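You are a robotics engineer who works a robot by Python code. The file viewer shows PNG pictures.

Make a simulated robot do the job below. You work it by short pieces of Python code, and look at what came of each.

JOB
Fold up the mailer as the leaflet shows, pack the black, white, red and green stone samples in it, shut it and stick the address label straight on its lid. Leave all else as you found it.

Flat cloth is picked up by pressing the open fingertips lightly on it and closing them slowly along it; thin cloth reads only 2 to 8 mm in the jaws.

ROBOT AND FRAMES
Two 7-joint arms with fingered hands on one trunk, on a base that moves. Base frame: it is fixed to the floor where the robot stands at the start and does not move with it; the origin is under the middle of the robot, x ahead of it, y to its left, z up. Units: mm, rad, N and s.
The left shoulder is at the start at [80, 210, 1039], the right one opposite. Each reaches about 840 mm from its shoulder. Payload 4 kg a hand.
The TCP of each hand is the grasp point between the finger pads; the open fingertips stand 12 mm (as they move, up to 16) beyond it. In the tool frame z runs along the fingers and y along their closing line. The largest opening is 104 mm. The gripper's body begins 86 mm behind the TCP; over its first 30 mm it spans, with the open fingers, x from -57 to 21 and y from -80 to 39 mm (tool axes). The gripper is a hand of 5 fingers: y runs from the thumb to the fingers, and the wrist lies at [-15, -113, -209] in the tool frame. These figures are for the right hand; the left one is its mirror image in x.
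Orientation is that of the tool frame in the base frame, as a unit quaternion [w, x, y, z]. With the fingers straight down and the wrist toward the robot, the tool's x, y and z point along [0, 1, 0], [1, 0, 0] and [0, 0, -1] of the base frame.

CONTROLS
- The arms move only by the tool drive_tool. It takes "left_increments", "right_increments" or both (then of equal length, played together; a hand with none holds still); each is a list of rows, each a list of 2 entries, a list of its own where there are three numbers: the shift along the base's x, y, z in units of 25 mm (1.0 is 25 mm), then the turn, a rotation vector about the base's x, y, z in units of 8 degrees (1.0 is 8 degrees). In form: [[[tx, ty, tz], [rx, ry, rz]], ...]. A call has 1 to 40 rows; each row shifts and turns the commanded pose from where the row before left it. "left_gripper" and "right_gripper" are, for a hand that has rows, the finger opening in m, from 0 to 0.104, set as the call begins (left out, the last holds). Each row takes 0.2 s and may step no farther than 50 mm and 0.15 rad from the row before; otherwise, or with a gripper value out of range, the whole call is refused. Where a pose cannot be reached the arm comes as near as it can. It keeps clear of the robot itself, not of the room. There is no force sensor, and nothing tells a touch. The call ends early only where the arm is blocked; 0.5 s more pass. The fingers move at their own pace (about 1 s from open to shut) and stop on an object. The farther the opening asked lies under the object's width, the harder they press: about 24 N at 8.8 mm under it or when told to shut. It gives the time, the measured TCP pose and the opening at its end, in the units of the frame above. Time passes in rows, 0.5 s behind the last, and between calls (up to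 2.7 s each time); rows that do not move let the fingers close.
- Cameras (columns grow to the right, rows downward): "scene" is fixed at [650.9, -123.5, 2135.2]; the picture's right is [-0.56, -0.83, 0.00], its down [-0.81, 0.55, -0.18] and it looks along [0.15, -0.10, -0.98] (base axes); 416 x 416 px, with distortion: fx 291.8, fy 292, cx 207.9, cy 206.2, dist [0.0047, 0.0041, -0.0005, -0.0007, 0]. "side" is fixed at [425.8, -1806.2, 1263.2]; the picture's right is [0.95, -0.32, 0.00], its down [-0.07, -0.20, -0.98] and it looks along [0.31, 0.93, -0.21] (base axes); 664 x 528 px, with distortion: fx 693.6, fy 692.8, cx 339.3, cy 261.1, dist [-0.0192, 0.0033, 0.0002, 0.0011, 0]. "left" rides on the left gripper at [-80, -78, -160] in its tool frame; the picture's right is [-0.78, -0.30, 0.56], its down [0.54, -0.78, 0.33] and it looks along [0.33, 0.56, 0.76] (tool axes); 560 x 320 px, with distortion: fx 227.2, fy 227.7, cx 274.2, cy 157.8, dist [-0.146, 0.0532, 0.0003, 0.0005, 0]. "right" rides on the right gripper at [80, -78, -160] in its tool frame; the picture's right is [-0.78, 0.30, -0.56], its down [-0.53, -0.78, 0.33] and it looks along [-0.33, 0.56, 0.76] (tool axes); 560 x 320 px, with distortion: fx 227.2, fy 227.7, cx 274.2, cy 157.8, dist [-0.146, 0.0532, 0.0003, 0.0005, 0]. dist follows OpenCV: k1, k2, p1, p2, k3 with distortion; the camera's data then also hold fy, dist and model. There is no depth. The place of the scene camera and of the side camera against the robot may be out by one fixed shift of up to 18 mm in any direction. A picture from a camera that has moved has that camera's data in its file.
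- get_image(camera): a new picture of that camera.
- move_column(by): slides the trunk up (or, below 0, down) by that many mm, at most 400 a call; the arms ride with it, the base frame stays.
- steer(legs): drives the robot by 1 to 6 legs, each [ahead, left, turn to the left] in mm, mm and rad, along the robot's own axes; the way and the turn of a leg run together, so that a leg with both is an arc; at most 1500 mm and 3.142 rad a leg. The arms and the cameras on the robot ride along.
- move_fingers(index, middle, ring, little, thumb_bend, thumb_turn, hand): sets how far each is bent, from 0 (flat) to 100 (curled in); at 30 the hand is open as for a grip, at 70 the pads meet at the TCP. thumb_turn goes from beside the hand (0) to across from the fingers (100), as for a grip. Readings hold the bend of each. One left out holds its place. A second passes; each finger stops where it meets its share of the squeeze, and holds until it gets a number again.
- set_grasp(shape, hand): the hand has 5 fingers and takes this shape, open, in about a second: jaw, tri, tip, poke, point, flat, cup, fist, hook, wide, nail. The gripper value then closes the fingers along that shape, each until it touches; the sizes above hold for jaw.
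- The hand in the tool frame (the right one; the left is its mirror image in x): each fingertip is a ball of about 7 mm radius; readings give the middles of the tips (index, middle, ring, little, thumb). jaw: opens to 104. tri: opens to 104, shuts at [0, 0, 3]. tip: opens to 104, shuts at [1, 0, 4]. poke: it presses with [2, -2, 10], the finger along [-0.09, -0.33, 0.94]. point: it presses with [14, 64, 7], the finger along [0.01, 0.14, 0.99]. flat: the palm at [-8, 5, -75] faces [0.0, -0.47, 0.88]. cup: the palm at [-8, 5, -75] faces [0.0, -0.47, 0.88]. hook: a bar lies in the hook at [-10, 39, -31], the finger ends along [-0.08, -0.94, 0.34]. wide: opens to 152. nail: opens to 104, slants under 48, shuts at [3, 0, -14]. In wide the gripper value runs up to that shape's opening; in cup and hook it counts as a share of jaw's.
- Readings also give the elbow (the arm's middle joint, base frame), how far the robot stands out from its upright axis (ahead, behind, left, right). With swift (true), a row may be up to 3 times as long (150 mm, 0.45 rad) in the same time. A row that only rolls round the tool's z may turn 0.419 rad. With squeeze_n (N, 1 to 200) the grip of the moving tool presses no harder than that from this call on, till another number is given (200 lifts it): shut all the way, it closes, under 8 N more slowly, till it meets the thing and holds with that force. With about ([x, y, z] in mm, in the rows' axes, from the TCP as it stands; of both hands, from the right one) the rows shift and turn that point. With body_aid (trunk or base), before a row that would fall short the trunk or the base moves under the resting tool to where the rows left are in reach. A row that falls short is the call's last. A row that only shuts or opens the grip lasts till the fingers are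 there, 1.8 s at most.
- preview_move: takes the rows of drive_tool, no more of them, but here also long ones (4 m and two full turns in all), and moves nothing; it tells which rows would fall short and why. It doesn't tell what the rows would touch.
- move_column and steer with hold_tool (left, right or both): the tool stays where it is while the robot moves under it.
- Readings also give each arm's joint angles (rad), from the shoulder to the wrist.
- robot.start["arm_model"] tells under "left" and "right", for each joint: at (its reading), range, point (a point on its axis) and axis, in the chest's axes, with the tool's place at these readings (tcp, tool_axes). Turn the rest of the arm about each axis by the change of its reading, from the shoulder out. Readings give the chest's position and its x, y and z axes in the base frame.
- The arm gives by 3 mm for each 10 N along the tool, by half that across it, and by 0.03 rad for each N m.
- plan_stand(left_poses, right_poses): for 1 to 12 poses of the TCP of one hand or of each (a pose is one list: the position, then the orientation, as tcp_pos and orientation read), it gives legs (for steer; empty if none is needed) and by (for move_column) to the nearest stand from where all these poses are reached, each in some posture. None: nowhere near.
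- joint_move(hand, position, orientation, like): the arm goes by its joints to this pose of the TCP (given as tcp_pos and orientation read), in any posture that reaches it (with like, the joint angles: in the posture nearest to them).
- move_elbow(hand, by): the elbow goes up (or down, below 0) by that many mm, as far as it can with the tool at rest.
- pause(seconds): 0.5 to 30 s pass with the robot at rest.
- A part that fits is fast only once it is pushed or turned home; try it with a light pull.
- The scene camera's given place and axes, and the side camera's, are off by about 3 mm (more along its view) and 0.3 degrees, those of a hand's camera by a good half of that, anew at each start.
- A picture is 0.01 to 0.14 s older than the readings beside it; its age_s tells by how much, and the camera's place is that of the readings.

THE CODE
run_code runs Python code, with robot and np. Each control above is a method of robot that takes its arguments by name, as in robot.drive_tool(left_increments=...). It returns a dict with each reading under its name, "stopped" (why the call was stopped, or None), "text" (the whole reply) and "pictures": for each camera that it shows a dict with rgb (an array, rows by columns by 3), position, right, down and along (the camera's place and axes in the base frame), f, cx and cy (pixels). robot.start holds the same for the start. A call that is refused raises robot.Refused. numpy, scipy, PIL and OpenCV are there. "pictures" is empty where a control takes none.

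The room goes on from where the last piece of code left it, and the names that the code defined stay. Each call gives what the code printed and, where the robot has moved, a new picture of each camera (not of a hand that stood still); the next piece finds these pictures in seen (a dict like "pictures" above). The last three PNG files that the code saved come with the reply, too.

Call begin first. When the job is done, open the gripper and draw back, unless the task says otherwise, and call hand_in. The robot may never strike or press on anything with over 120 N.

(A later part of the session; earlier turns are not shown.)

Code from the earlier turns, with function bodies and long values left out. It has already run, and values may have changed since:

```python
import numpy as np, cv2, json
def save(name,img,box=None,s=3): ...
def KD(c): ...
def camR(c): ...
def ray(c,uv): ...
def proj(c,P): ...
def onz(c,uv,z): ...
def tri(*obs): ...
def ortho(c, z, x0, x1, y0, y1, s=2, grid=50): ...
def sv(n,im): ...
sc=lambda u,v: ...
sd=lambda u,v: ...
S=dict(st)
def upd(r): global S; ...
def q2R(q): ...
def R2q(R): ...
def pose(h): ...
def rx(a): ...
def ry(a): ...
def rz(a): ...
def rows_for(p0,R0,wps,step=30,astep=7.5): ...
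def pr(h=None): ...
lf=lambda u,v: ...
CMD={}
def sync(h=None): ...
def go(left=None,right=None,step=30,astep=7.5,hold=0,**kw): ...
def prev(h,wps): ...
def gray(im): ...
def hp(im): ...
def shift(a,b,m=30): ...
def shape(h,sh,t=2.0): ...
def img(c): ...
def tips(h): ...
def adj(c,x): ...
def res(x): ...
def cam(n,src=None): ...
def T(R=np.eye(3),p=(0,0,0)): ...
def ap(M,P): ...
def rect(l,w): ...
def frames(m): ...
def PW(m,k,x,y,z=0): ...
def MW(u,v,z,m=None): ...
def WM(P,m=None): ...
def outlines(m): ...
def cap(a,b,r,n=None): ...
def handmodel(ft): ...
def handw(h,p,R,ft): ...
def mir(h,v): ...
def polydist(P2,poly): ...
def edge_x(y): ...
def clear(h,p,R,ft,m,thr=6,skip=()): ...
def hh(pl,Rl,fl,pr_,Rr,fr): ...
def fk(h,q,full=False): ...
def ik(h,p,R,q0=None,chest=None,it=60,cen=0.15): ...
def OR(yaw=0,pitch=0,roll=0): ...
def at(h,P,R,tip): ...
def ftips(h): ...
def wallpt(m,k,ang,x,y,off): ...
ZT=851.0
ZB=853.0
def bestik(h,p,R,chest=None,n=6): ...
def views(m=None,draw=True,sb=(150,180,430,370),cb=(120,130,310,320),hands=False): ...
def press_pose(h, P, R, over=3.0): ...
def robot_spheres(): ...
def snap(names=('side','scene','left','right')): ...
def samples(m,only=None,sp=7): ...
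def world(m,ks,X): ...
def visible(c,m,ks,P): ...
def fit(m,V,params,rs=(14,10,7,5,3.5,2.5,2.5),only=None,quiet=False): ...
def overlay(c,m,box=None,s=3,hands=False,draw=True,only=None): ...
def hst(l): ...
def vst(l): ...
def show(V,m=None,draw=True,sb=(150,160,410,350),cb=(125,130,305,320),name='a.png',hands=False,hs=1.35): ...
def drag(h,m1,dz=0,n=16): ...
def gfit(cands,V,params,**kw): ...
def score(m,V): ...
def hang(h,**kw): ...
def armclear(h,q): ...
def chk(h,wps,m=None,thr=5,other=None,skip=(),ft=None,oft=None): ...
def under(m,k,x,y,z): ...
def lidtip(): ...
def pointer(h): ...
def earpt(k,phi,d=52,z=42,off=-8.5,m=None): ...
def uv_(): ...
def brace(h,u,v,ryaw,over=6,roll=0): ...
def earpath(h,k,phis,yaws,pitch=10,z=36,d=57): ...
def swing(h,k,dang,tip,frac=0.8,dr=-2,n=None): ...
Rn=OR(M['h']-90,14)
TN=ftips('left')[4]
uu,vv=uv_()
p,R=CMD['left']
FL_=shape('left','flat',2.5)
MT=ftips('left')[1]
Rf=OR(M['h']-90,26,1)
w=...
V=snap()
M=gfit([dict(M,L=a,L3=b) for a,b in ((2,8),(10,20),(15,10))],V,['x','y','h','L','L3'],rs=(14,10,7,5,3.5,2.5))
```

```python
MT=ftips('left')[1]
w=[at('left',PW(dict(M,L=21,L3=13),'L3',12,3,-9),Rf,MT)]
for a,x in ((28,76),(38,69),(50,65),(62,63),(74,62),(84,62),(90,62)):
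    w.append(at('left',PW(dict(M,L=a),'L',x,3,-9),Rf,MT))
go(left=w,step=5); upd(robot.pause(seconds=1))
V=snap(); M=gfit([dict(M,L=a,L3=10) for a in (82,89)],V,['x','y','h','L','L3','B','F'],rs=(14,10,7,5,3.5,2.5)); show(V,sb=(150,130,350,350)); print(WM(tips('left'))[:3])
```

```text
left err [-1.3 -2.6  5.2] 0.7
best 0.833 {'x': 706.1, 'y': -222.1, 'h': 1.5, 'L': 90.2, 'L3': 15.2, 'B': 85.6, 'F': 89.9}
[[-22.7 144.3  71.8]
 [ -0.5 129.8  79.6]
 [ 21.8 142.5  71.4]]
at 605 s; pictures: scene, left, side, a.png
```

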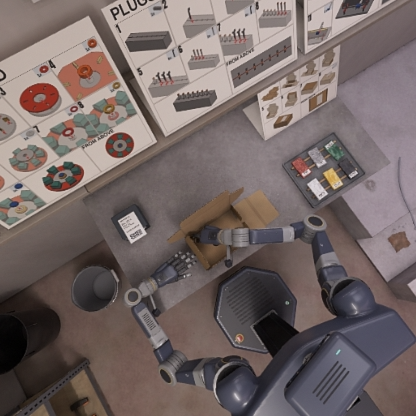

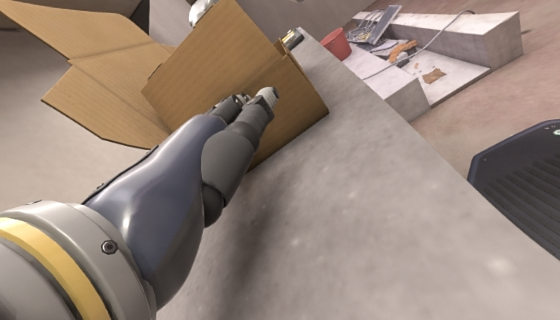

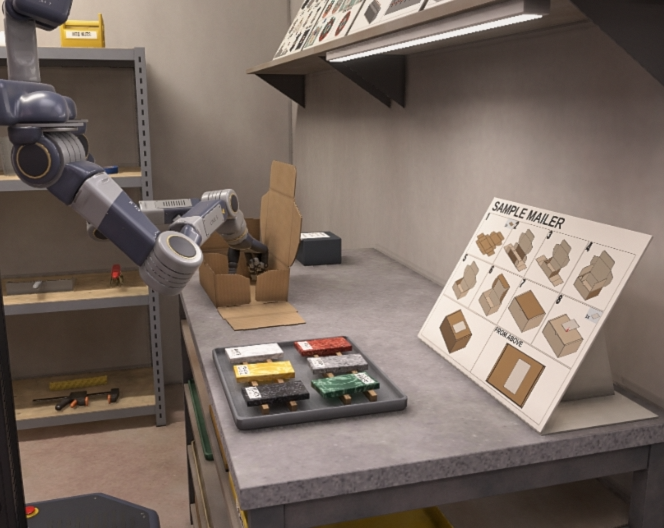

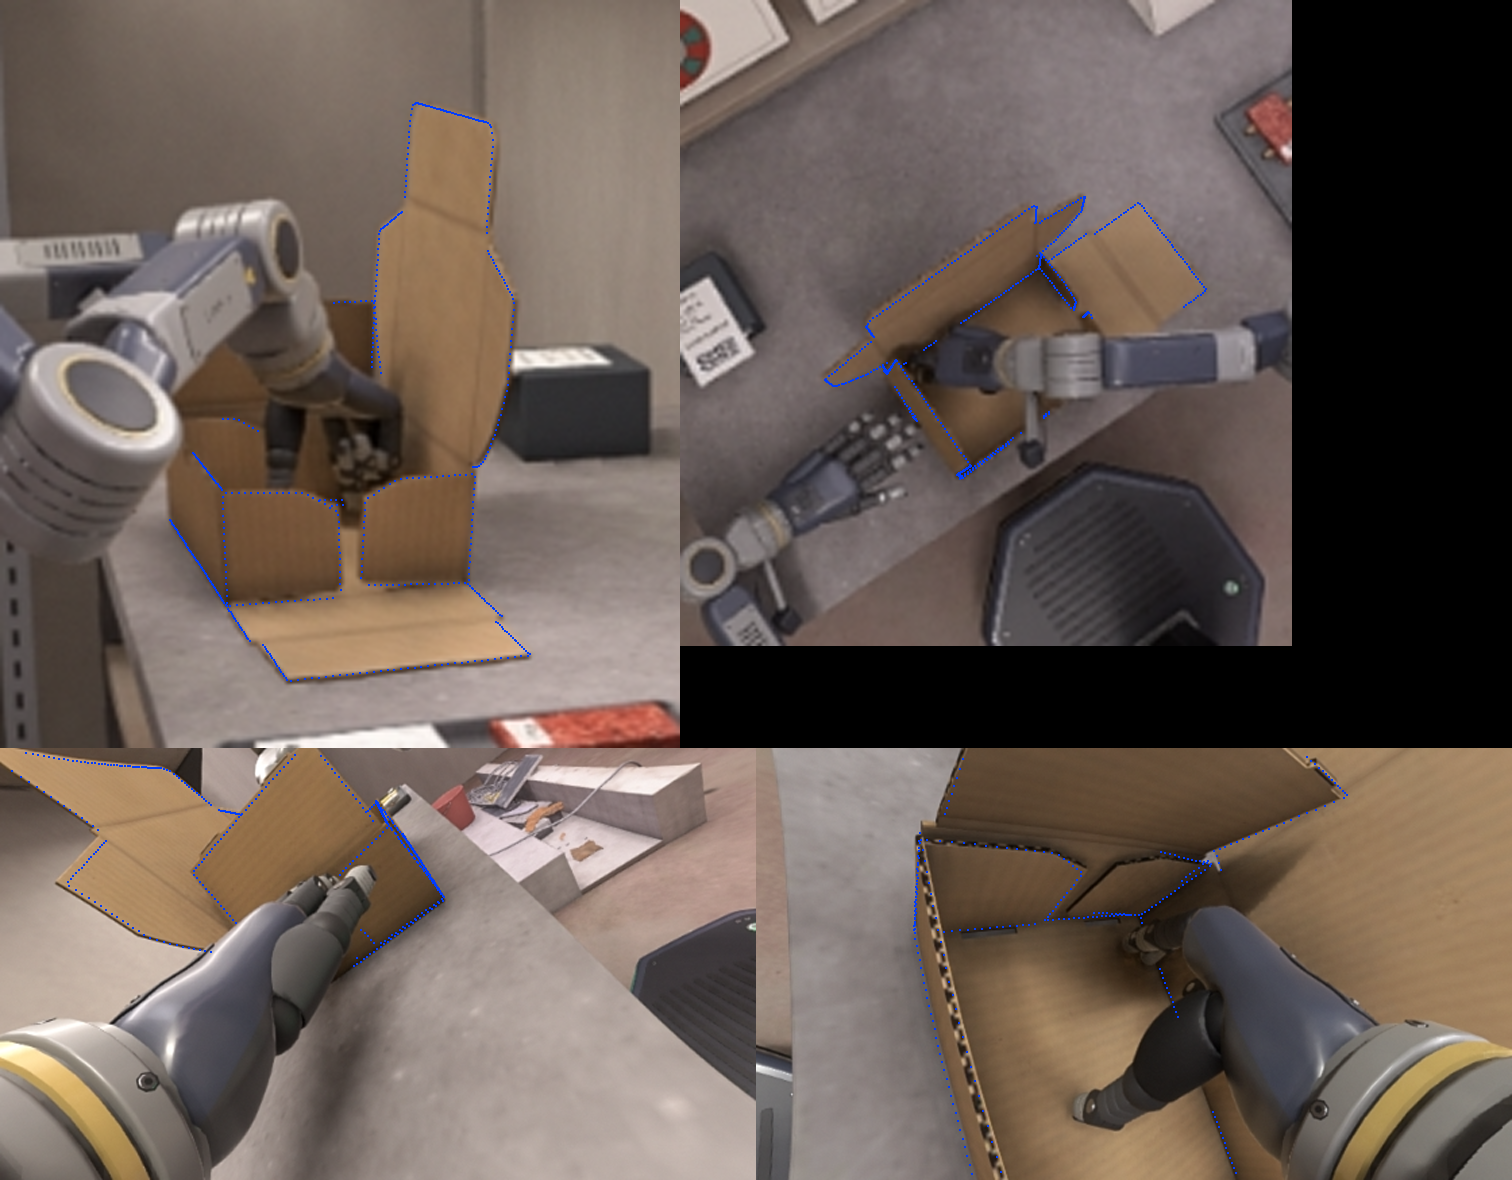

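```python
uu,vv=uv_()
go(left=[at('left',PW(dict(M,L=a),'L',60,3,-10),Rf,MT) for a in (78,62,45)],step=8)
p,R=CMD['right']
Rr=OR(M['h']+88,0.8,0); prr,_=press_pose('right',MW(-5,-40,0),Rr,6)
w=[(p+[0,0,16]-uu*3,R),(MW(5,0,32),OR(M['h']+62,0.8)),(prr+[0,0,22],Rr),(prr+[0,0,9],Rr),(prr,Rr)]
chk('right',w,dict(M,L=60),thr=6,skip=('base',))
go(right=w[:4],step=10,astep=5); go(right=w[4:],step=3); print(WM(tips('right'))[[0,1,4]])
V=snap(); M=gfit([dict(M,L=a,L3=10) for a in (55,62)],V,['x','y','h','L','L3','B','F'],rs=(14,10,7,5,3.5,2.5)); show(V,sb=(150,130,350,350))
```

```text
left err [ 1.9 -1.   5.2] 1.2
0 [ 723. -176.  873.] ik 0.0 0.87 arm 97 hh 78 {'B:middle_m': 3.8, 'B:middle': 4.8}
1 [ 711. -222.  883.] ik 0.0 0.87 arm 94 hh 102 {}
2 [ 702. -262.  879.] ik 0.0 0.74 arm 102 hh 132 {}
3 [ 702. -262.  866.] ik 0.0 0.75 arm 98 hh 134 {'table:middle': 5.0, 'table:thumb': 5.9}
4 [ 702. -262.  857.] ik 0.0 0.76 arm 96 hh 134 {'table:index': -2.4, 'table:middle': -4.0, 'table:thumb': -3.1}
right err [-1.7 -0.5  5.1] 0.9
[[-13.4  18.9  10.5]
 [  3.9  18.6   9.5]
 [ -8.7 -99.5   8.8]]
best 0.848 {'x': 707.6, 'y': -235.8, 'h': 2.1, 'L': 56.1, 'L3': 10.8, 'B': 84.9, 'F': 90.0}
at 614 s; pictures: scene, right, left, side, a.png
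```

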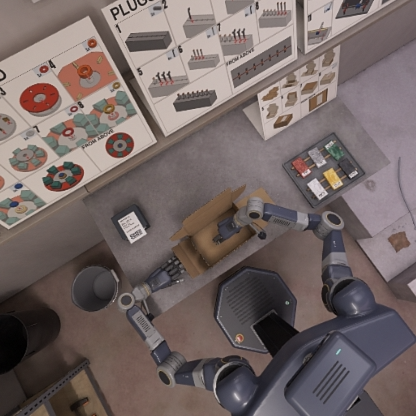

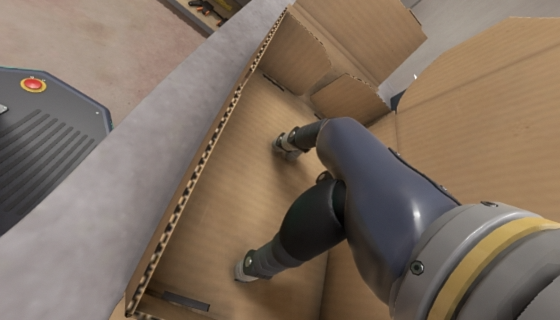

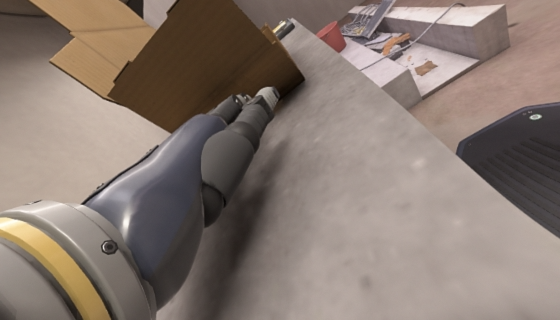

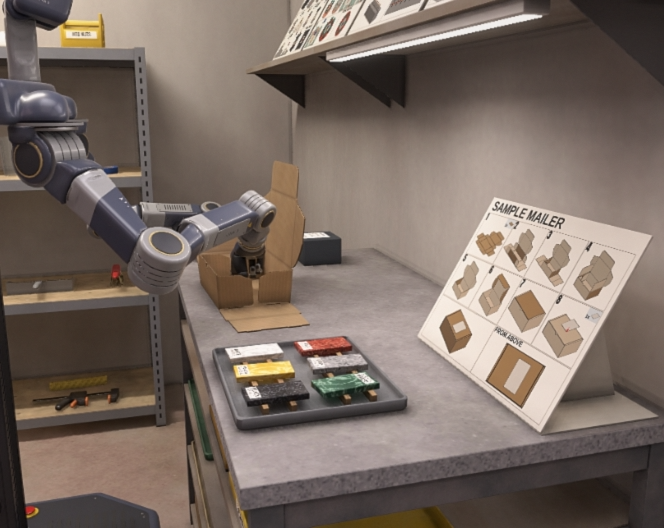

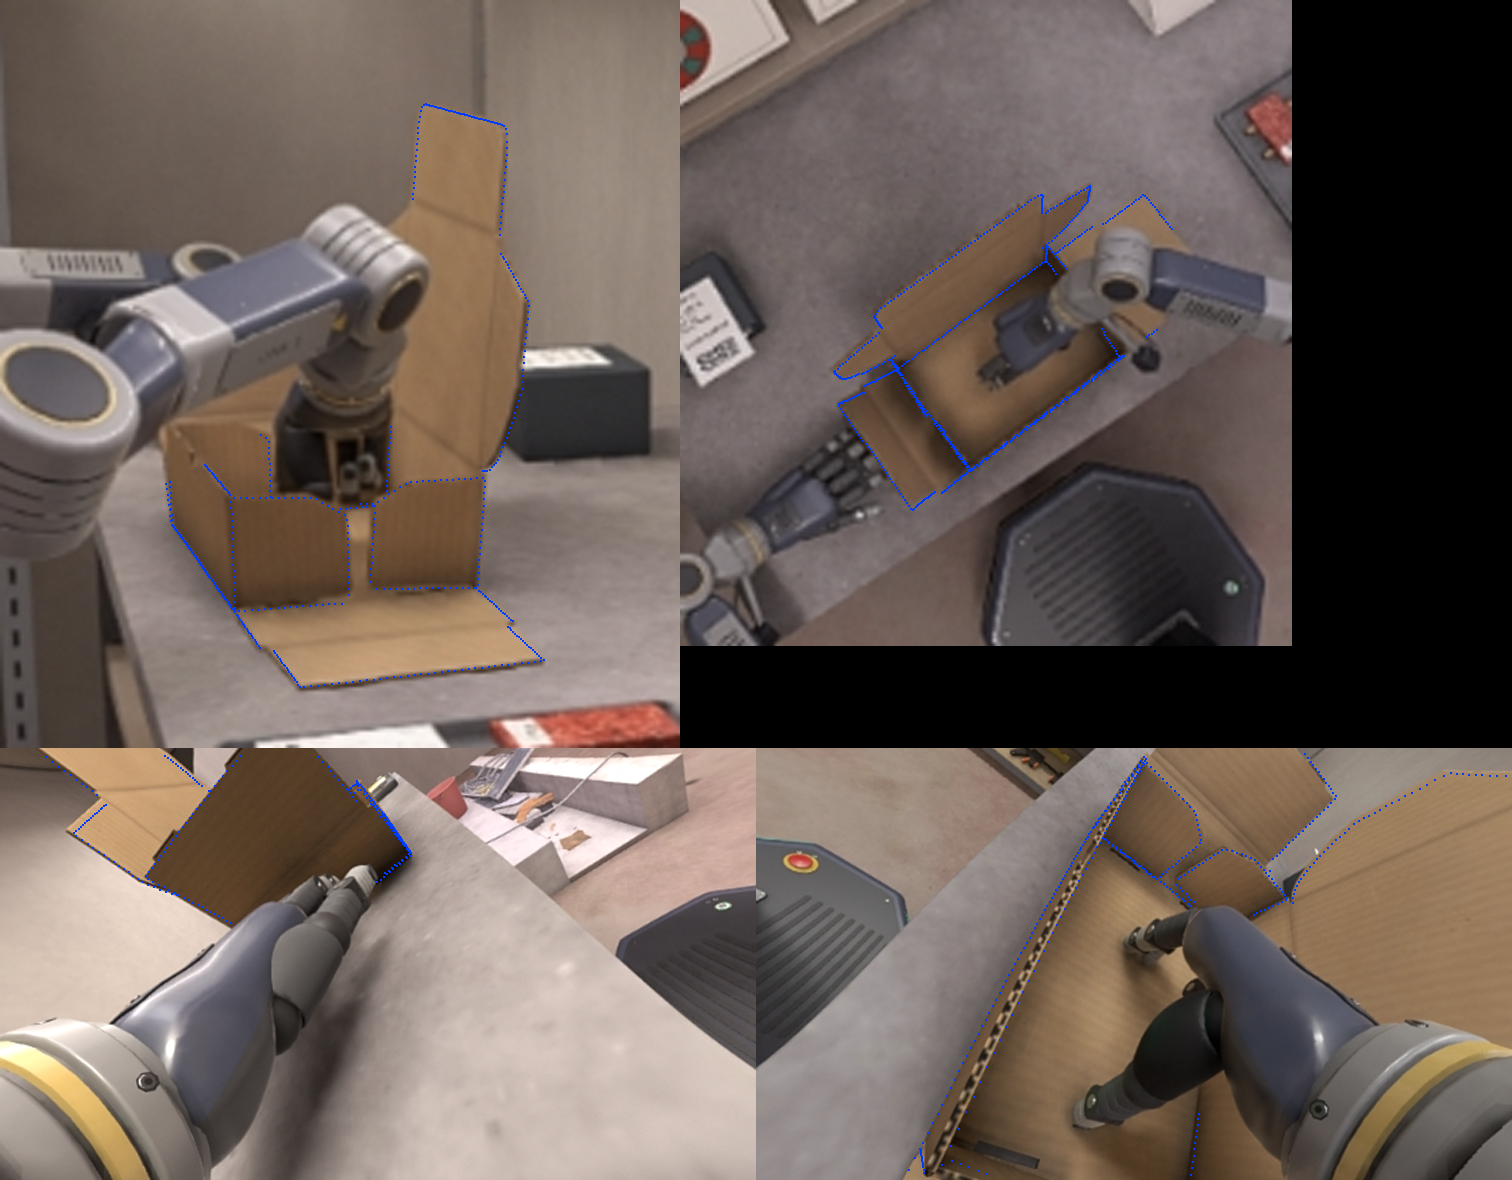

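```python
uu,vv=uv_(); p,R=CMD['right']; Rr=OR(M['h']+88,0.8,0); prr,_=press_pose('right',MW(-5,-39,0),Rr,6)
go(right=[(p+[0,0,20],R),(prr+[0,0,20],Rr),(prr+[0,0,9],Rr)],step=6); go(right=(prr,Rr),step=3)
p,R=CMD['left']; go(left=[(p+vv*60+[0,0,10],R),(MW(-10,300,130),OR(M['h']-90,40))],step=15)
shape('left','jaw',1.5); go(left=CMD['left'],left_gripper=0.076,hold=5); JF=ftips('left'); print(JF.tolist())
V=snap(); M=gfit([M],V,['x','y','h','L','L3','B','F','BR','FR'],rs=(10,7,5,3.5,2.5))
def jawtips(wd):
    f=np.array([[6,0,4],[-11,0,4],[-27.5,0.5,0],[-43,0,-15],[0,0,3.]]); f[:4,1]+=wd/2+7; f[4,1]=-wd/2-7; return f
def sidemodel(k,a,psi): return dict(M,**{k:a,k+'2':psi/2,k+'3':psi/2})
def rollpose(h,k,a,psi,x,zt=None,pitch=None,wd=None,toff=8.5,foff=8.5):
    m=sidemodel(k,a,psi); sg=1 if k=='L' else -1
    F=WM(PW(m,k+'3',x,0,-foff))
    if zt is not None:
        Tt=WM(PW(m,k,zt,0,-toff)); d=F-Tt; wd=np.hypot(d[1],d[2])-14; pitch=np.degrees(np.arctan2(d[2],-sg*d[1]))
    R=OR(M['h']-sg*90,pitch); p,_=at(h,MW(0,F[1],F[2]),R,np.array([-10,wd/2+7,4.]))
    return p,R,wd,m,pitch
M['L2']=M['L3']=M['L3']/2
seq=[rollpose('left','L',a,psi,55,pitch=50,wd=76) for a,psi in ((48,10),(58,13),(70,17),(82,22),(90,28),(90,42),(90,55))]
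seq2=[rollpose('left','L',90,psi,x,zt=zt) for psi,x,zt in ((65,55,50),(80,55,49),(95,54,48),(110,53,46),(125,52,44),(140,50,41),(155,48,38),(168,46,36),(180,45,35))]
for s_ in seq[::3]+seq2[::2]:
    print(round(s_[2]),round(s_[4]),end=' '); chk('left',[s_[:2]],s_[3],thr=2,ft=jawtips(s_[2]))
```

```text
right err [-0.5 -0.1  6.9] 1.1
left err [ 1.1 -0.8  2.8] 0.6
left err [ 1.3 -1.   3.2] 0.6
[[6.6, 44.7, 4.9], [-10.6, 45.1, 4.4], [-27.9, 45.8, -0.6], [-41.1, 42.8, -12.9], [0.2, -46.7, 2.9]]
best 0.862 {'x': 707.4, 'y': -235.9, 'h': 1.9, 'L': 53.4, 'L3': 15.1, 'B': 85.5, 'F': 89.8, 'BR': 90.5, 'FR': 91.0}
76 50 0 [689.  11. 925.] ik 0.0 0.24 arm 70 hh 186 {'L3:index_m': -1.7, 'L3:index': -0.7, 'L3:middle_m': -5.7, 'L3:middle': -4.7, 'L3:ring_m': -1.8, 'L3:ring': -0.8}
76 50 0 [692. -76. 959.] ik 0.0 0.44 arm 81 hh 124 {'L3:index': 0.5, 'L3:middle': 0.5}
76 50 0 [ 694. -124.  942.] ik 0.0 0.54 arm 67 hh 77 {'L3:index': 0.5, 'L3:middle': 0.5}
72 48 0 [ 694. -131.  937.] ik 0.0 0.57 arm 69 hh 67 {'L:thumb': 0.2, 'L3:index': 0.5, 'L3:middle': 0.5}
63 29 0 [ 694. -137.  922.] ik 0.0 0.68 arm 107 hh 41 {'L:thumb': -0.0, 'L3:index': 0.5, 'L3:middle': 0.5}
49 13 0 [ 694. -135.  907.] ik 0.0 0.73 arm 135 hh (29.2, 'middle_m', 'middle_p') {'L:thumb': -0.3, 'L3:index': 0.5, 'L3:middle': 0.5}
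28 2 0 [ 694. -126.  895.] ik 0.0 0.71 arm 146 hh (34.8, 'middle_m', 'middle_p') {'L:thumb': -0.5, 'L3:index': 0.5, 'L3:middle': 0.5}
9 -5 0 [ 693. -117.  890.] ik 0.0 0.69 arm 157 hh 41 {'L:thumb': -0.6, 'L3:index': 0.5, 'L3:middle': 0.5, 'L3:ring': 1.3}
at 628 s; pictures: scene, right, left, side
```

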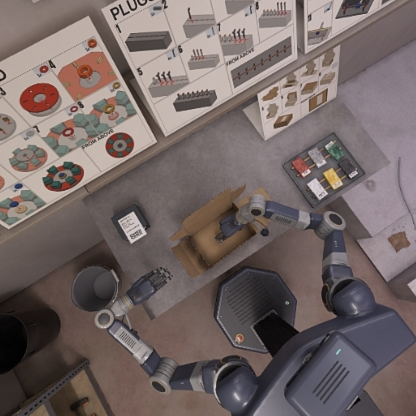

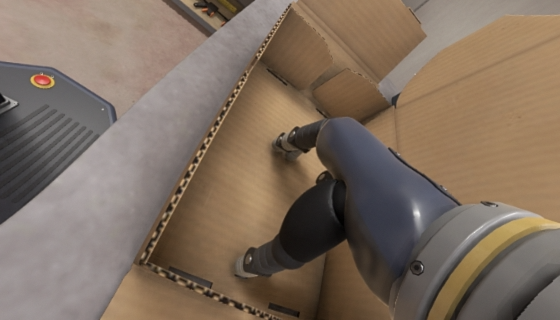

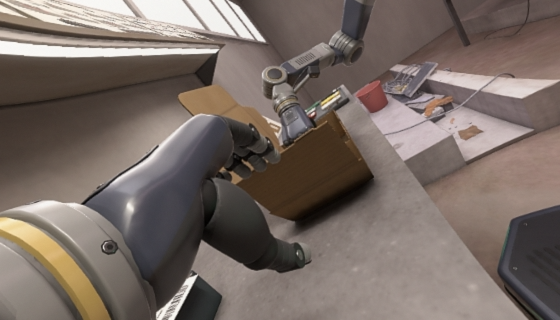

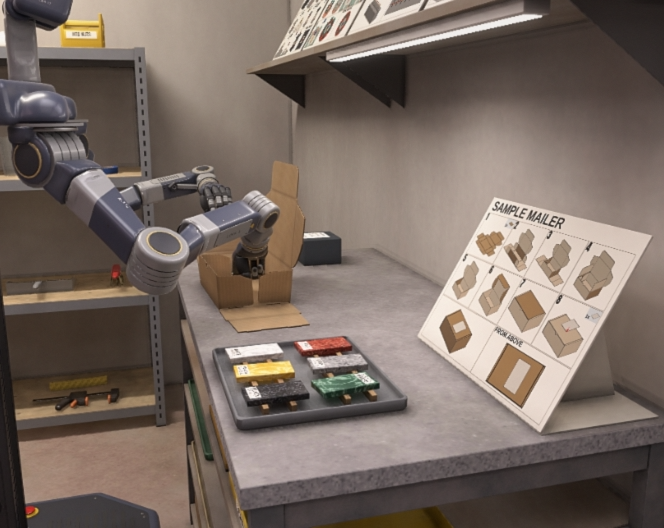

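```python
go(left=(seq[0][0]+vv*12,seq[0][1]),step=15); sync('left')
go(left=[s_[:2] for s_ in seq],step=5)
for s_ in seq2[:2]:
    go(left=s_[:2]+(4,),left_gripper=s_[2]/1000,squeeze_n=24)
print(WM(tips('left')),S['left_grip_width'])
def sfit(k,cands,V,extra=('B','F')):
    m=gfit([dict(M,**{k:a,k+'2':p/2,k+'3':p/2}) for a,p in cands],V,['x','y','h',k,k+'3']+list(extra),rs=(14,10,7,5,3.5,2.5))
    t=m[k+'2']+m[k+'3']; print('psi',round(t,1)); m[k+'2']=m[k+'3']=t/2; return m
V=snap(); M=sfit('L',((90,80),(85,90)),V); show(V,sb=(150,130,350,350))
```

```text
left err [ 2.2 -1.7  2.1] 0.3
left err [-1.4  2.5  1. ] 0.2
left err [-2.   1.7 -0.2] 0.4
left err [-1.4  1.6  0.4] 0.3
[[-17.7  67.6 101.8]
 [ -1.4  68.8 101.8]
 [ 16.4  70.3 105.1]
 [ 30.7  79.  114.1]
 [-11.5 134.2  49.4]] 67.7
best 0.852 {'x': 708.5, 'y': -233.8, 'h': 2.0, 'L': 92.9, 'L3': 35.7, 'B': 86.0, 'F': 89.1}
psi 75.7
at 643 s; pictures: scene, left, side, a.png
```

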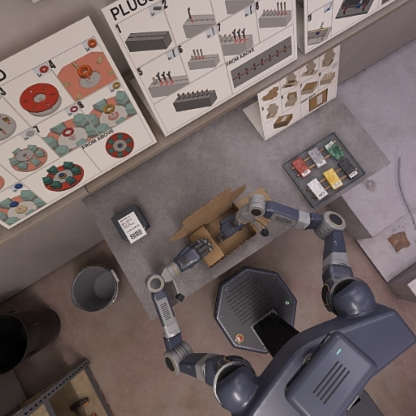

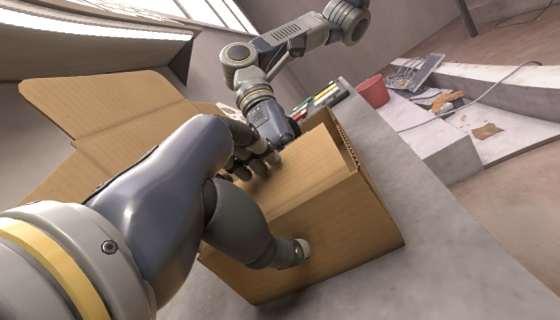

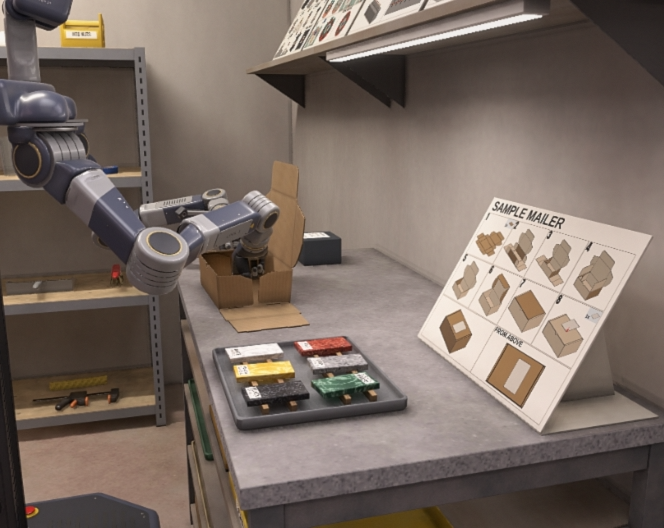

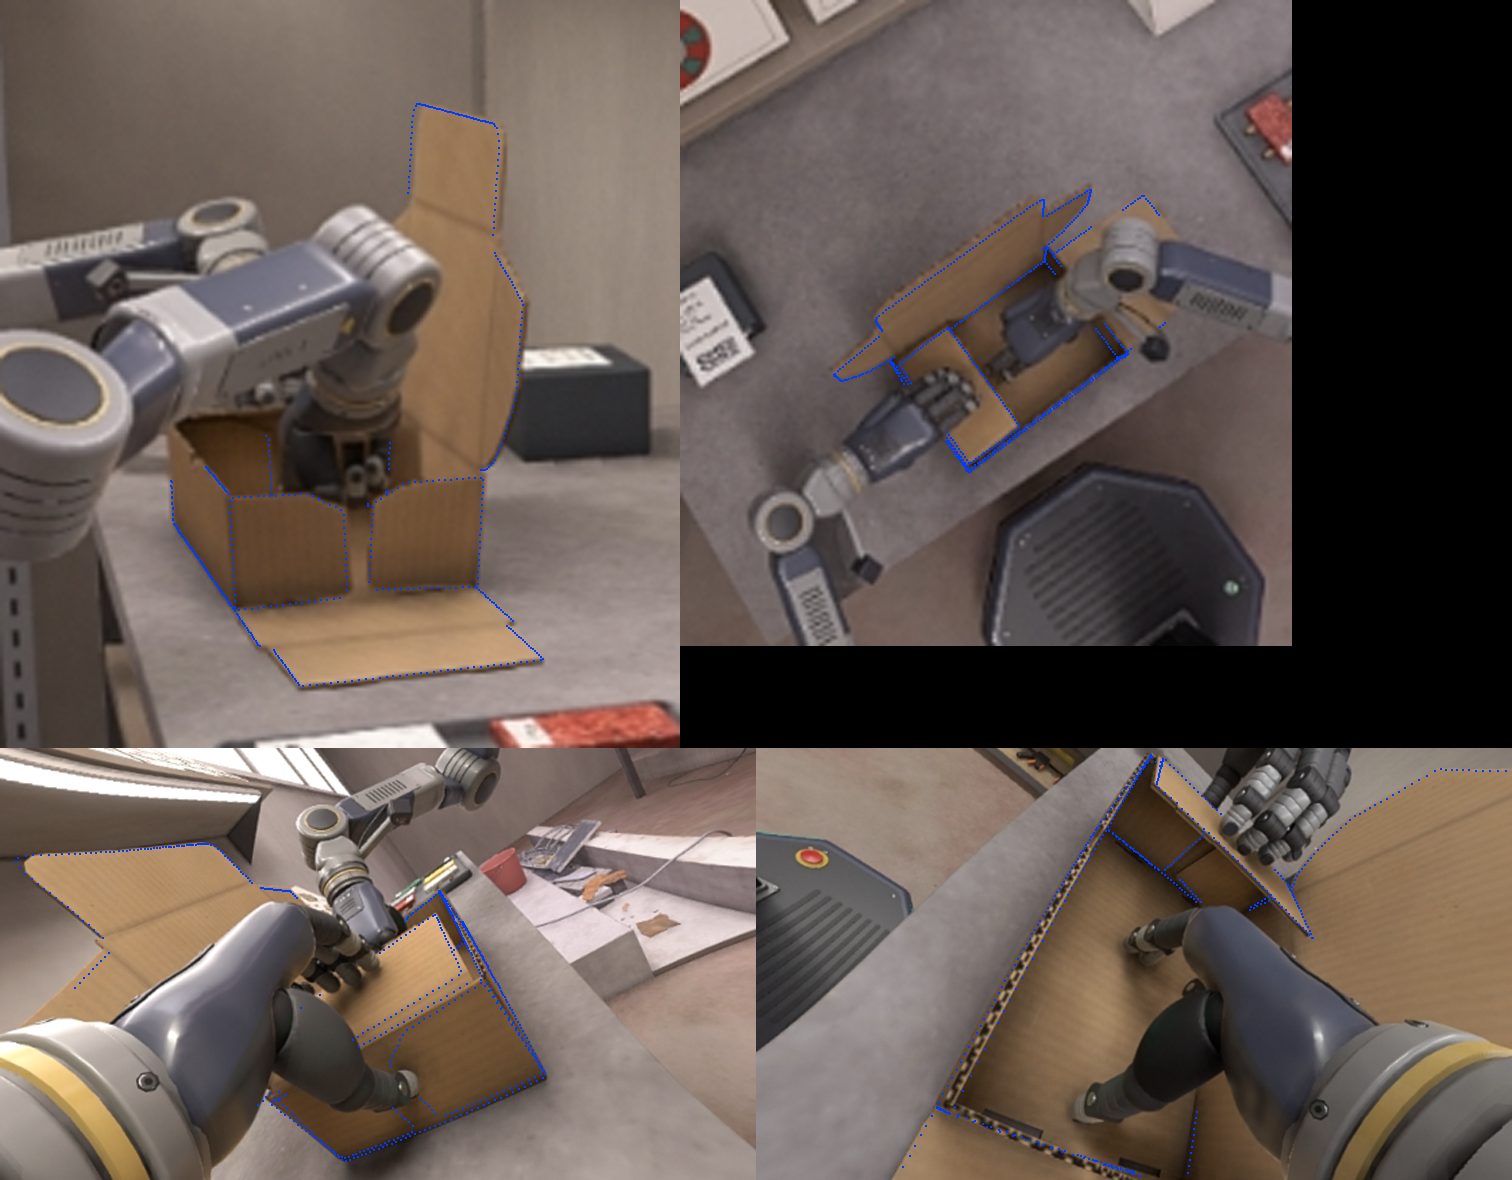

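```python
seq2=[rollpose('left','L',90,psi,x,zt=zt) for psi,x,zt in ((95,54,48),(110,53,46),(125,52,44),(140,50,41),(155,48,38),(168,46,36),(180,45,35))]
for s_ in seq2[:5]:
    go(left=s_[:2]+(4,),left_gripper=s_[2]/1000); print(round(s_[2]),S['left_grip_width'],WM(tips('left'))[[1,4]].round().tolist())
V=snap(); M=sfit('L',((90,150),(88,140)),V); show(V,sb=(150,130,350,350),draw=False)
```

```text
left err [-0.2  1.4  1.2] 0.4
63 64.1 [[1.0, 65.0, 89.0], [-9.0, 135.0, 50.0]]
left err [-1.6  2.   0.1] 0.4
57 56.7 [[-0.0, 68.0, 73.0], [-11.0, 134.0, 48.0]]
left err [-1.3  2.   0.4] 0.6
49 43.7 [[-1.0, 73.0, 59.0], [-12.0, 131.0, 47.0]]
left err [-1.6  1.4  0.7] 0.5
39 38.0 [[-0.0, 80.0, 49.0], [-11.0, 130.0, 46.0]]
left err [-0.4  2.2  2.5] 0.4
28 25.8 [[1.0, 94.0, 44.0], [-10.0, 129.0, 44.0]]
best 0.834 {'x': 708.4, 'y': -233.2, 'h': 2.3, 'L': 90.6, 'L3': 72.6, 'B': 86.5, 'F': 88.9}
psi 147.6
at 652 s; pictures: scene, left, side, a.png
```

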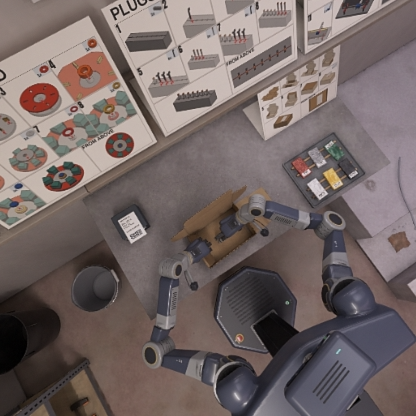

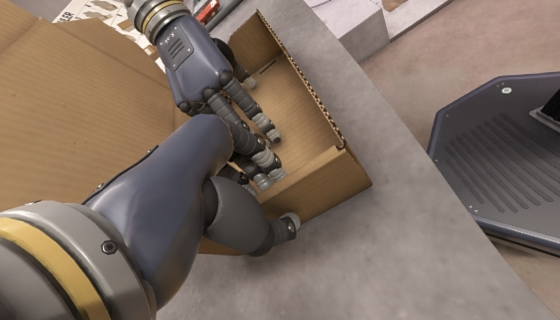

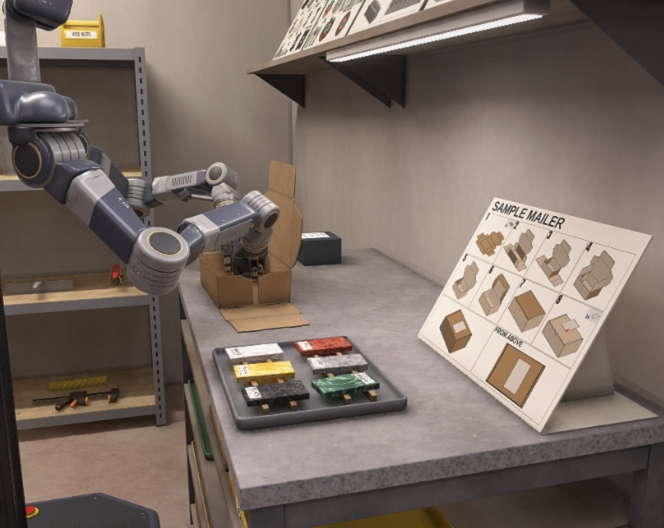

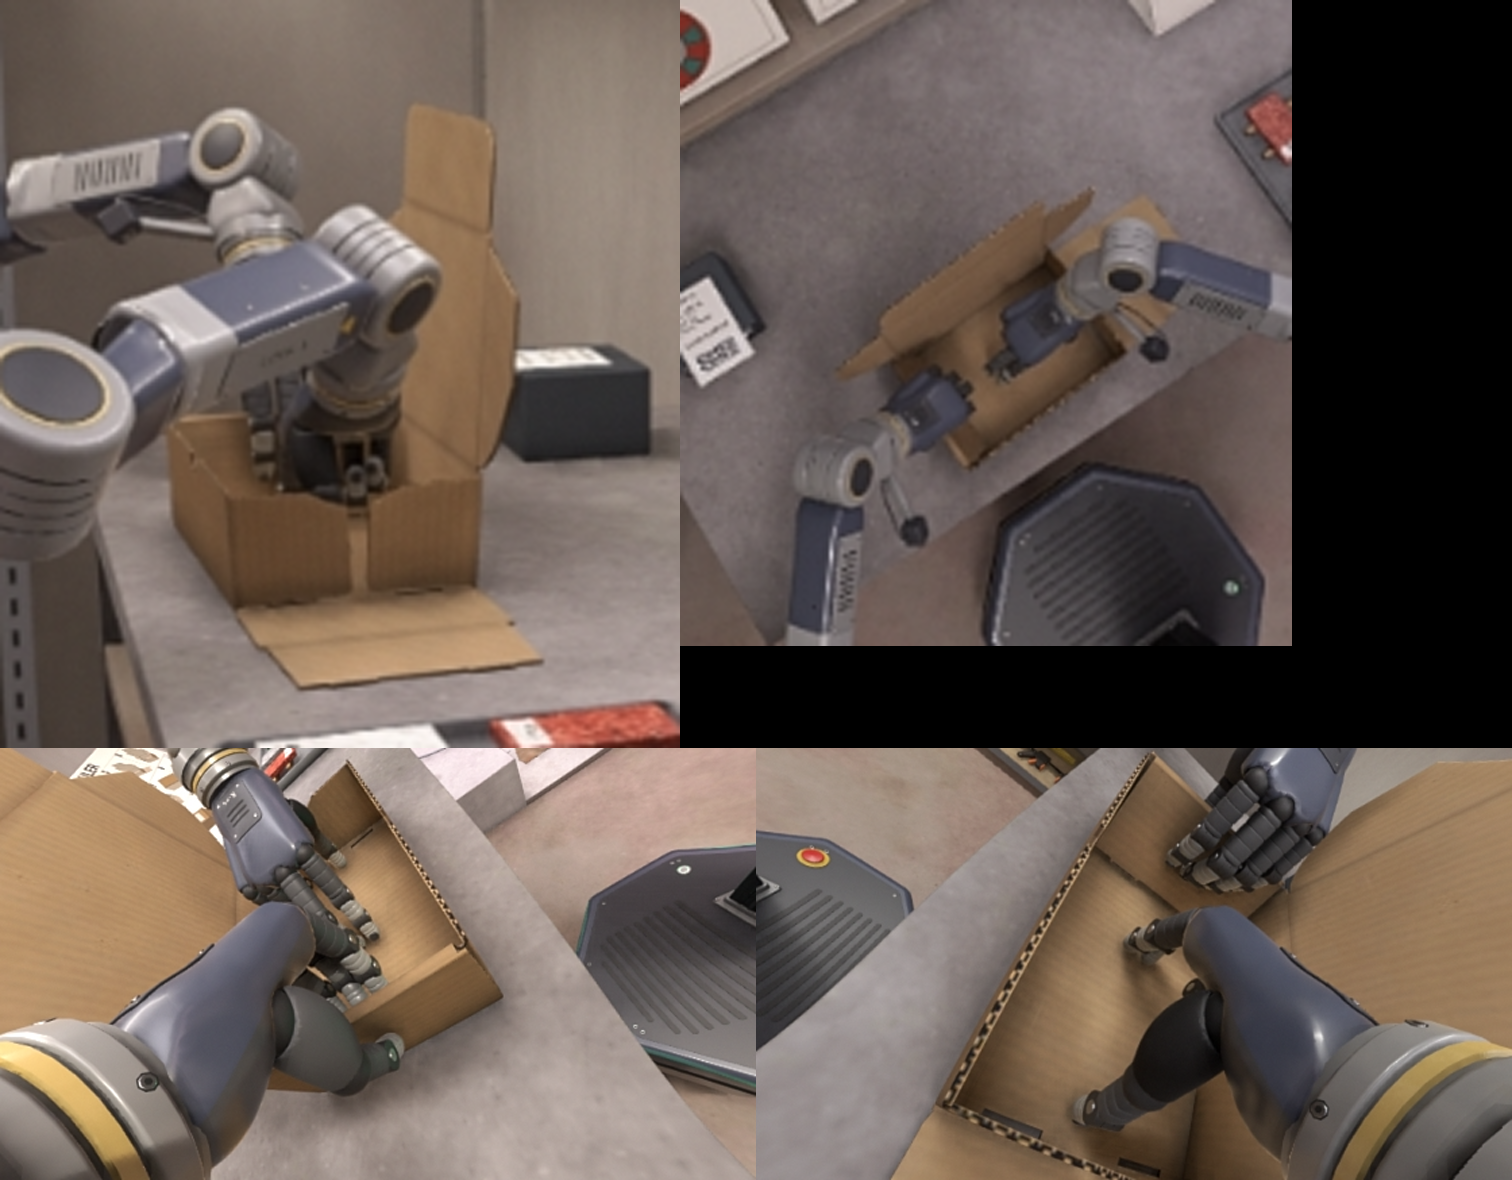

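```python
seq2=[rollpose('left','L',90,psi,x,zt=zt) for psi,x,zt in ((167,43,40),(179,41,39))]
for s_ in seq2:
    go(left=s_[:2]+(4,),left_gripper=s_[2]/1000); print(round(s_[2]),S['left_grip_width'],WM(tips('left'))[[0,1,2,4]].round().tolist())
c1=img('right')
go(left=CMD['left'],left_gripper=0.0,hold=5); print(S['left_grip_width'],WM(tips('left'))[[0,1,2,4]].round().tolist())
c2=img('right')
sv('a.png',hst([overlay(c,M,(230,0,430,150),4,draw=False) for c in (c1,c2)]))
```

```text
left err [-1.2 -1.  -0.1] 0.7
18 20.5 [[-17.0, 96.0, 39.0], [-1.0, 96.0, 41.0], [17.0, 96.0, 43.0], [-11.0, 129.0, 43.0]]
left err [-1.9 -3.4  0.5] 0.9
10 19.4 [[-18.0, 99.0, 39.0], [-1.0, 98.0, 38.0], [15.0, 99.0, 43.0], [-11.0, 130.0, 42.0]]
left err [-1.5 -3.4  0.6] 1.0
18.8 [[-18.0, 98.0, 40.0], [-0.0, 98.0, 39.0], [16.0, 99.0, 43.0], [-11.0, 130.0, 42.0]]
at 658 s; pictures: scene, left, side, a.png
```

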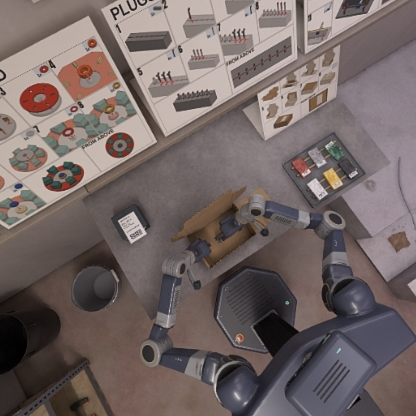

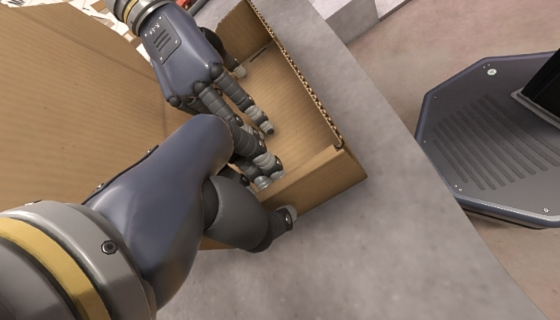

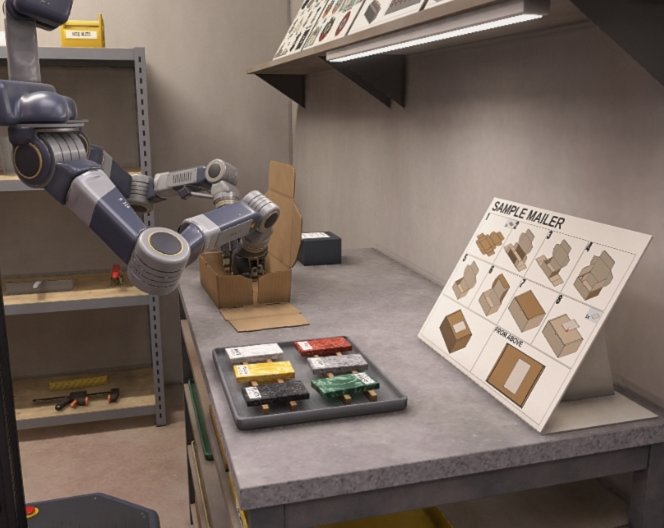

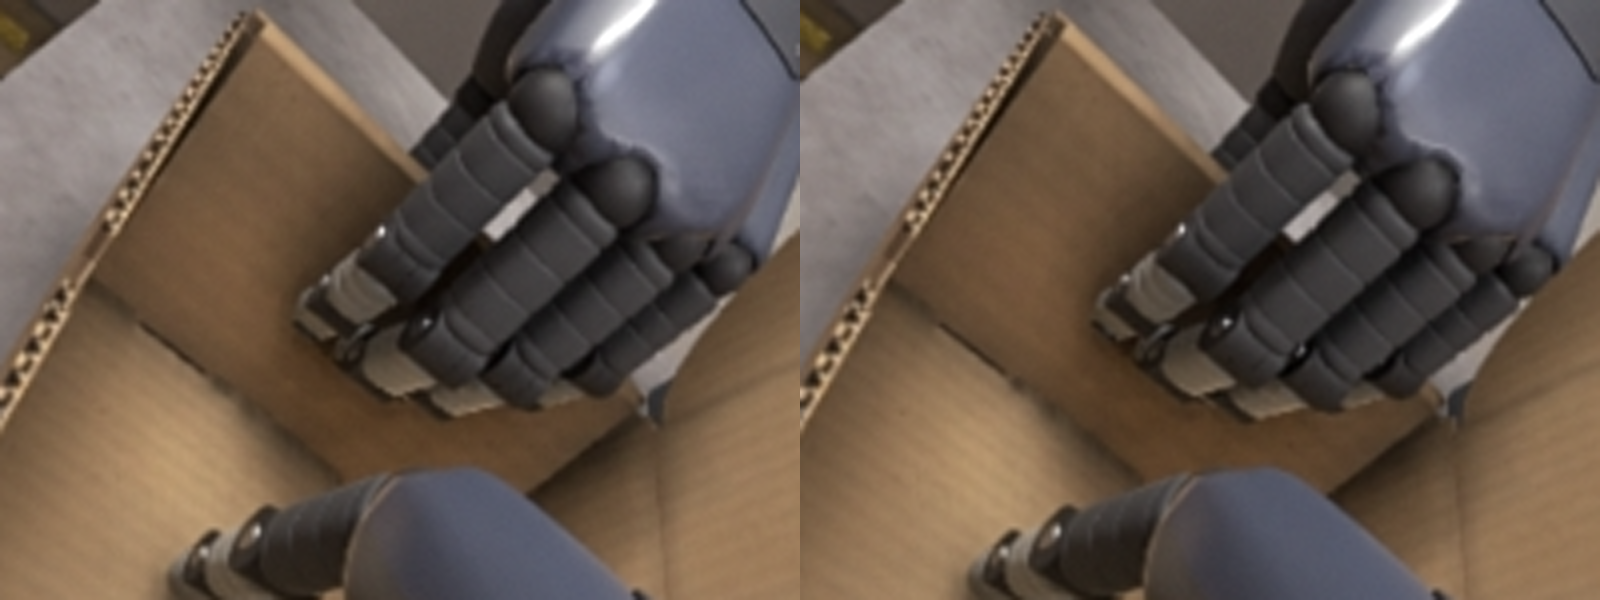

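```python
zz=lambda u,v:(230+(u+.5)/4-.5,(v+.5)/4-.5)
for q in ((90,283),(137,323),(195,368),(340,478)): print(WM(onz(c1,zz(*q),ZB+0.5)))
for q in ((262,14),(262,35),(425,165),(420,180)): print(WM(onz(c1,zz(*q),ZT+80)))
V=snap(); M=sfit('L',((90,165),(90,178)),V)
def mortho(c,z,u0,u1,v0,v1,s=5):
    us=u1-np.arange(int((u1-u0)*s))/s; vs=v1-np.arange(int((v1-v0)*s))/s; U,W=np.meshgrid(us,vs,indexing='ij')
    P=MW(0,0,z)+np.c_[U.ravel(),W.ravel(),np.zeros(U.size)]@rz(M['h']).T
    uv=proj(c,P).astype(np.float32); im=cv2.remap(c['rgb'],uv[:,0].reshape(U.shape),uv[:,1].reshape(U.shape),cv2.INTER_CUBIC).copy()
    for v in np.arange(np.ceil(v0/20)*20,v1,20): q=int((v1-v)*s); cv2.line(im,(q,0),(q,10),(0,255,255),1); cv2.putText(im,str(int(v)),(q-12,24),0,0.4,(0,255,255),1)
    for u in np.arange(np.ceil(u0/20)*20,u1,20): q=int((u1-u)*s); cv2.line(im,(0,q),(10,q),(0,255,255),1); cv2.putText(im,str(int(u)),(12,q+4),0,0.4,(0,255,255),1)
    return im
sv('a.png',hst([mortho(V['right'],2.5,-90,90,60,140),mortho(V['right'],2.5,-90,90,-140,-60),overlay(V['left'],M,(240,110,400,260),6,draw=False)]))
```

```text
[-70.6  94.2   2.5]
[-53.3  92.8   2.5]
[-31.7  92.8   2.5]
[27.3 94.7  2.5]
[-77.5 119.5  80. ]
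[-75.  109.9  80. ]
[-21.2 122.   80. ]
[-22.  112.3  80. ]
best 0.849 {'x': 707.7, 'y': -232.0, 'h': 2.4, 'L': 95.1, 'L3': 76.3, 'B': 86.3, 'F': 88.6}
psi 158.8
at 661 s; pictures: a.png
```

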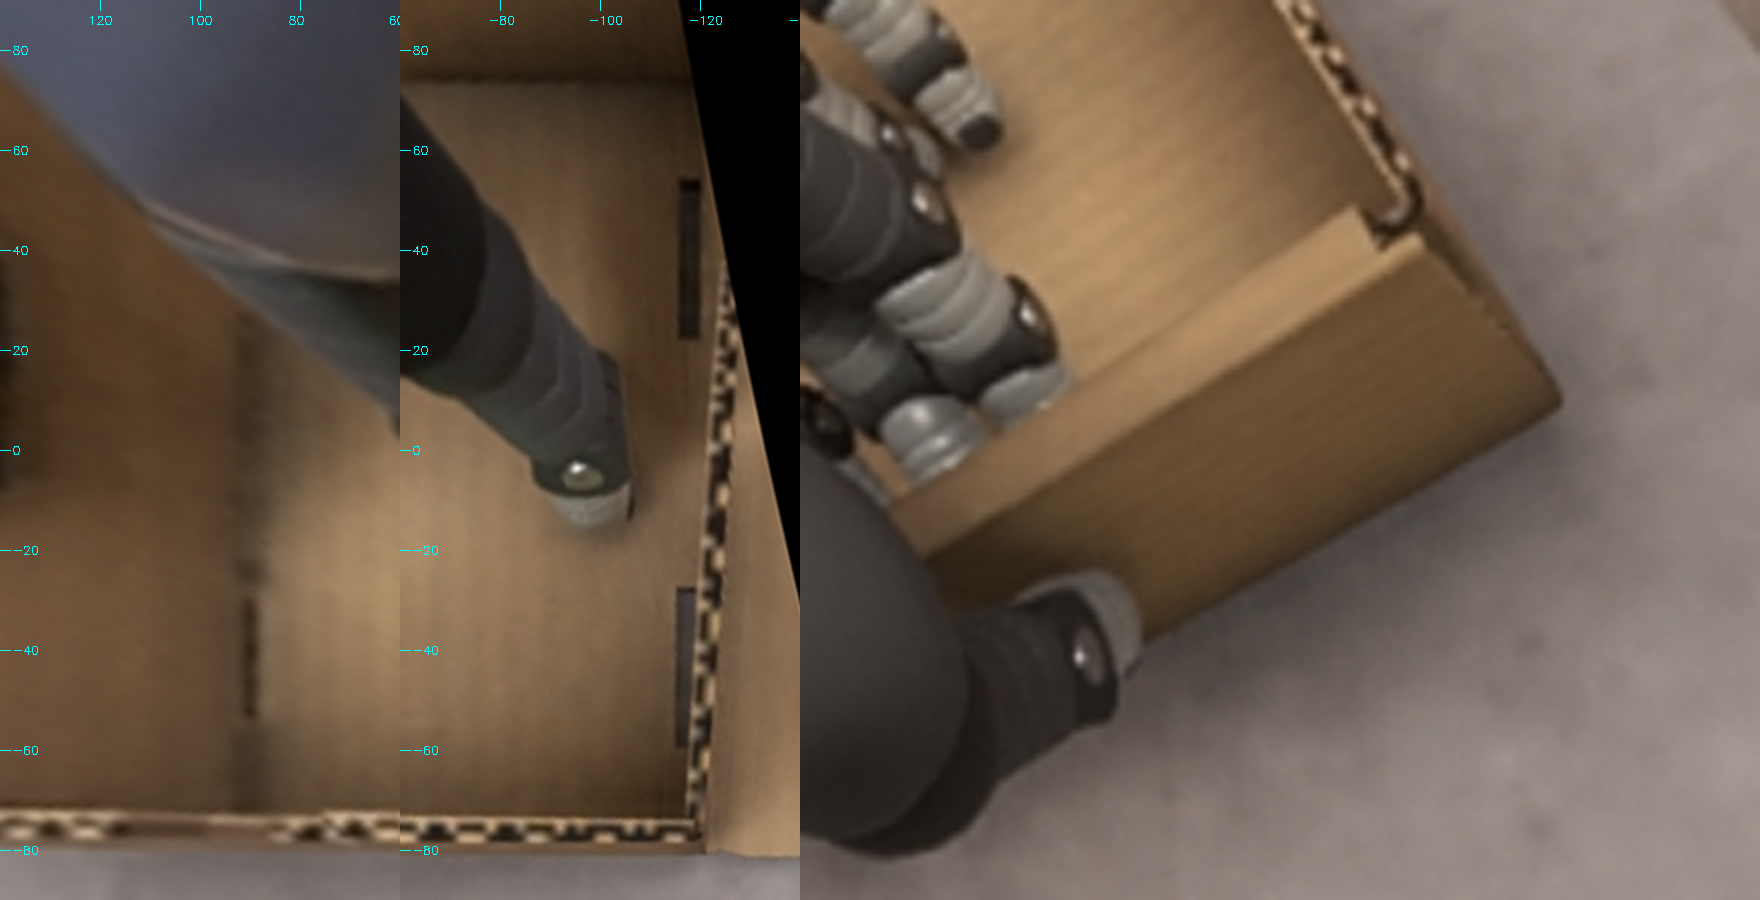

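```python
def pinchpose(h,sg,vt,wd,z,pitch=0,u=0):
    R=OR(M['h']-sg*90,pitch); vc=vt-(wd/2+7)
    return at(h,MW(u,sg*vc,z),R,np.array([-10,0,3.5]))
go(left=pinchpose('left',1,133,34,40)+(4,),left_gripper=0.034,hold=1)
go(left=[pinchpose('left',1,133.5,40,30)+(3,),pinchpose('left',1,133.5,40,18)+(4,)],left_gripper=0.040)
print(S['left_grip_width'],WM(tips('left'))[[0,1,2,4]].round().tolist()); print(clear('left',*pose('left'),ftips('left'),sidemodel('L',88,160),3))
c0=img('right')
for wd,z in ((30,18),(20,19),(9,20)):
    go(left=pinchpose('left',1,132,max(wd,10),z)+(4,),left_gripper=wd/1000,hold=1); print(wd,S['left_grip_width'],WM(tips('left'))[[0,1,2,4]].round().tolist())
c1=img('right')
sv('a.png',hst([overlay(c,M,(230,0,430,150),4,draw=False) for c in (c0,c1)]))
```

```text
left err [-1.3  2.3  0.2] 0.5
left err [-0.5  0.8  1.2] 0.5
39.5 [[-16.0, 80.0, 19.0], [0.0, 80.0, 18.0], [17.0, 80.0, 22.0], [-11.0, 136.0, 20.0]]
{}
left err [-1.7  0.1  1.1] 0.2
30 29.3 [[-18.0, 87.0, 18.0], [-1.0, 87.0, 18.0], [15.0, 88.0, 23.0], [-12.0, 132.0, 19.0]]
left err [-1.3  0.   0.8] 0.4
20 21.2 [[-18.0, 97.0, 19.0], [-1.0, 96.0, 19.0], [16.0, 97.0, 23.0], [-11.0, 129.0, 22.0]]
left err [-2.5  0.8 -0.6] 0.3
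9 11.3 [[-19.0, 109.0, 19.0], [-2.0, 109.0, 20.0], [15.0, 108.0, 24.0], [-12.0, 129.0, 22.0]]
at 672 s; pictures: scene, left, side, a.png
```

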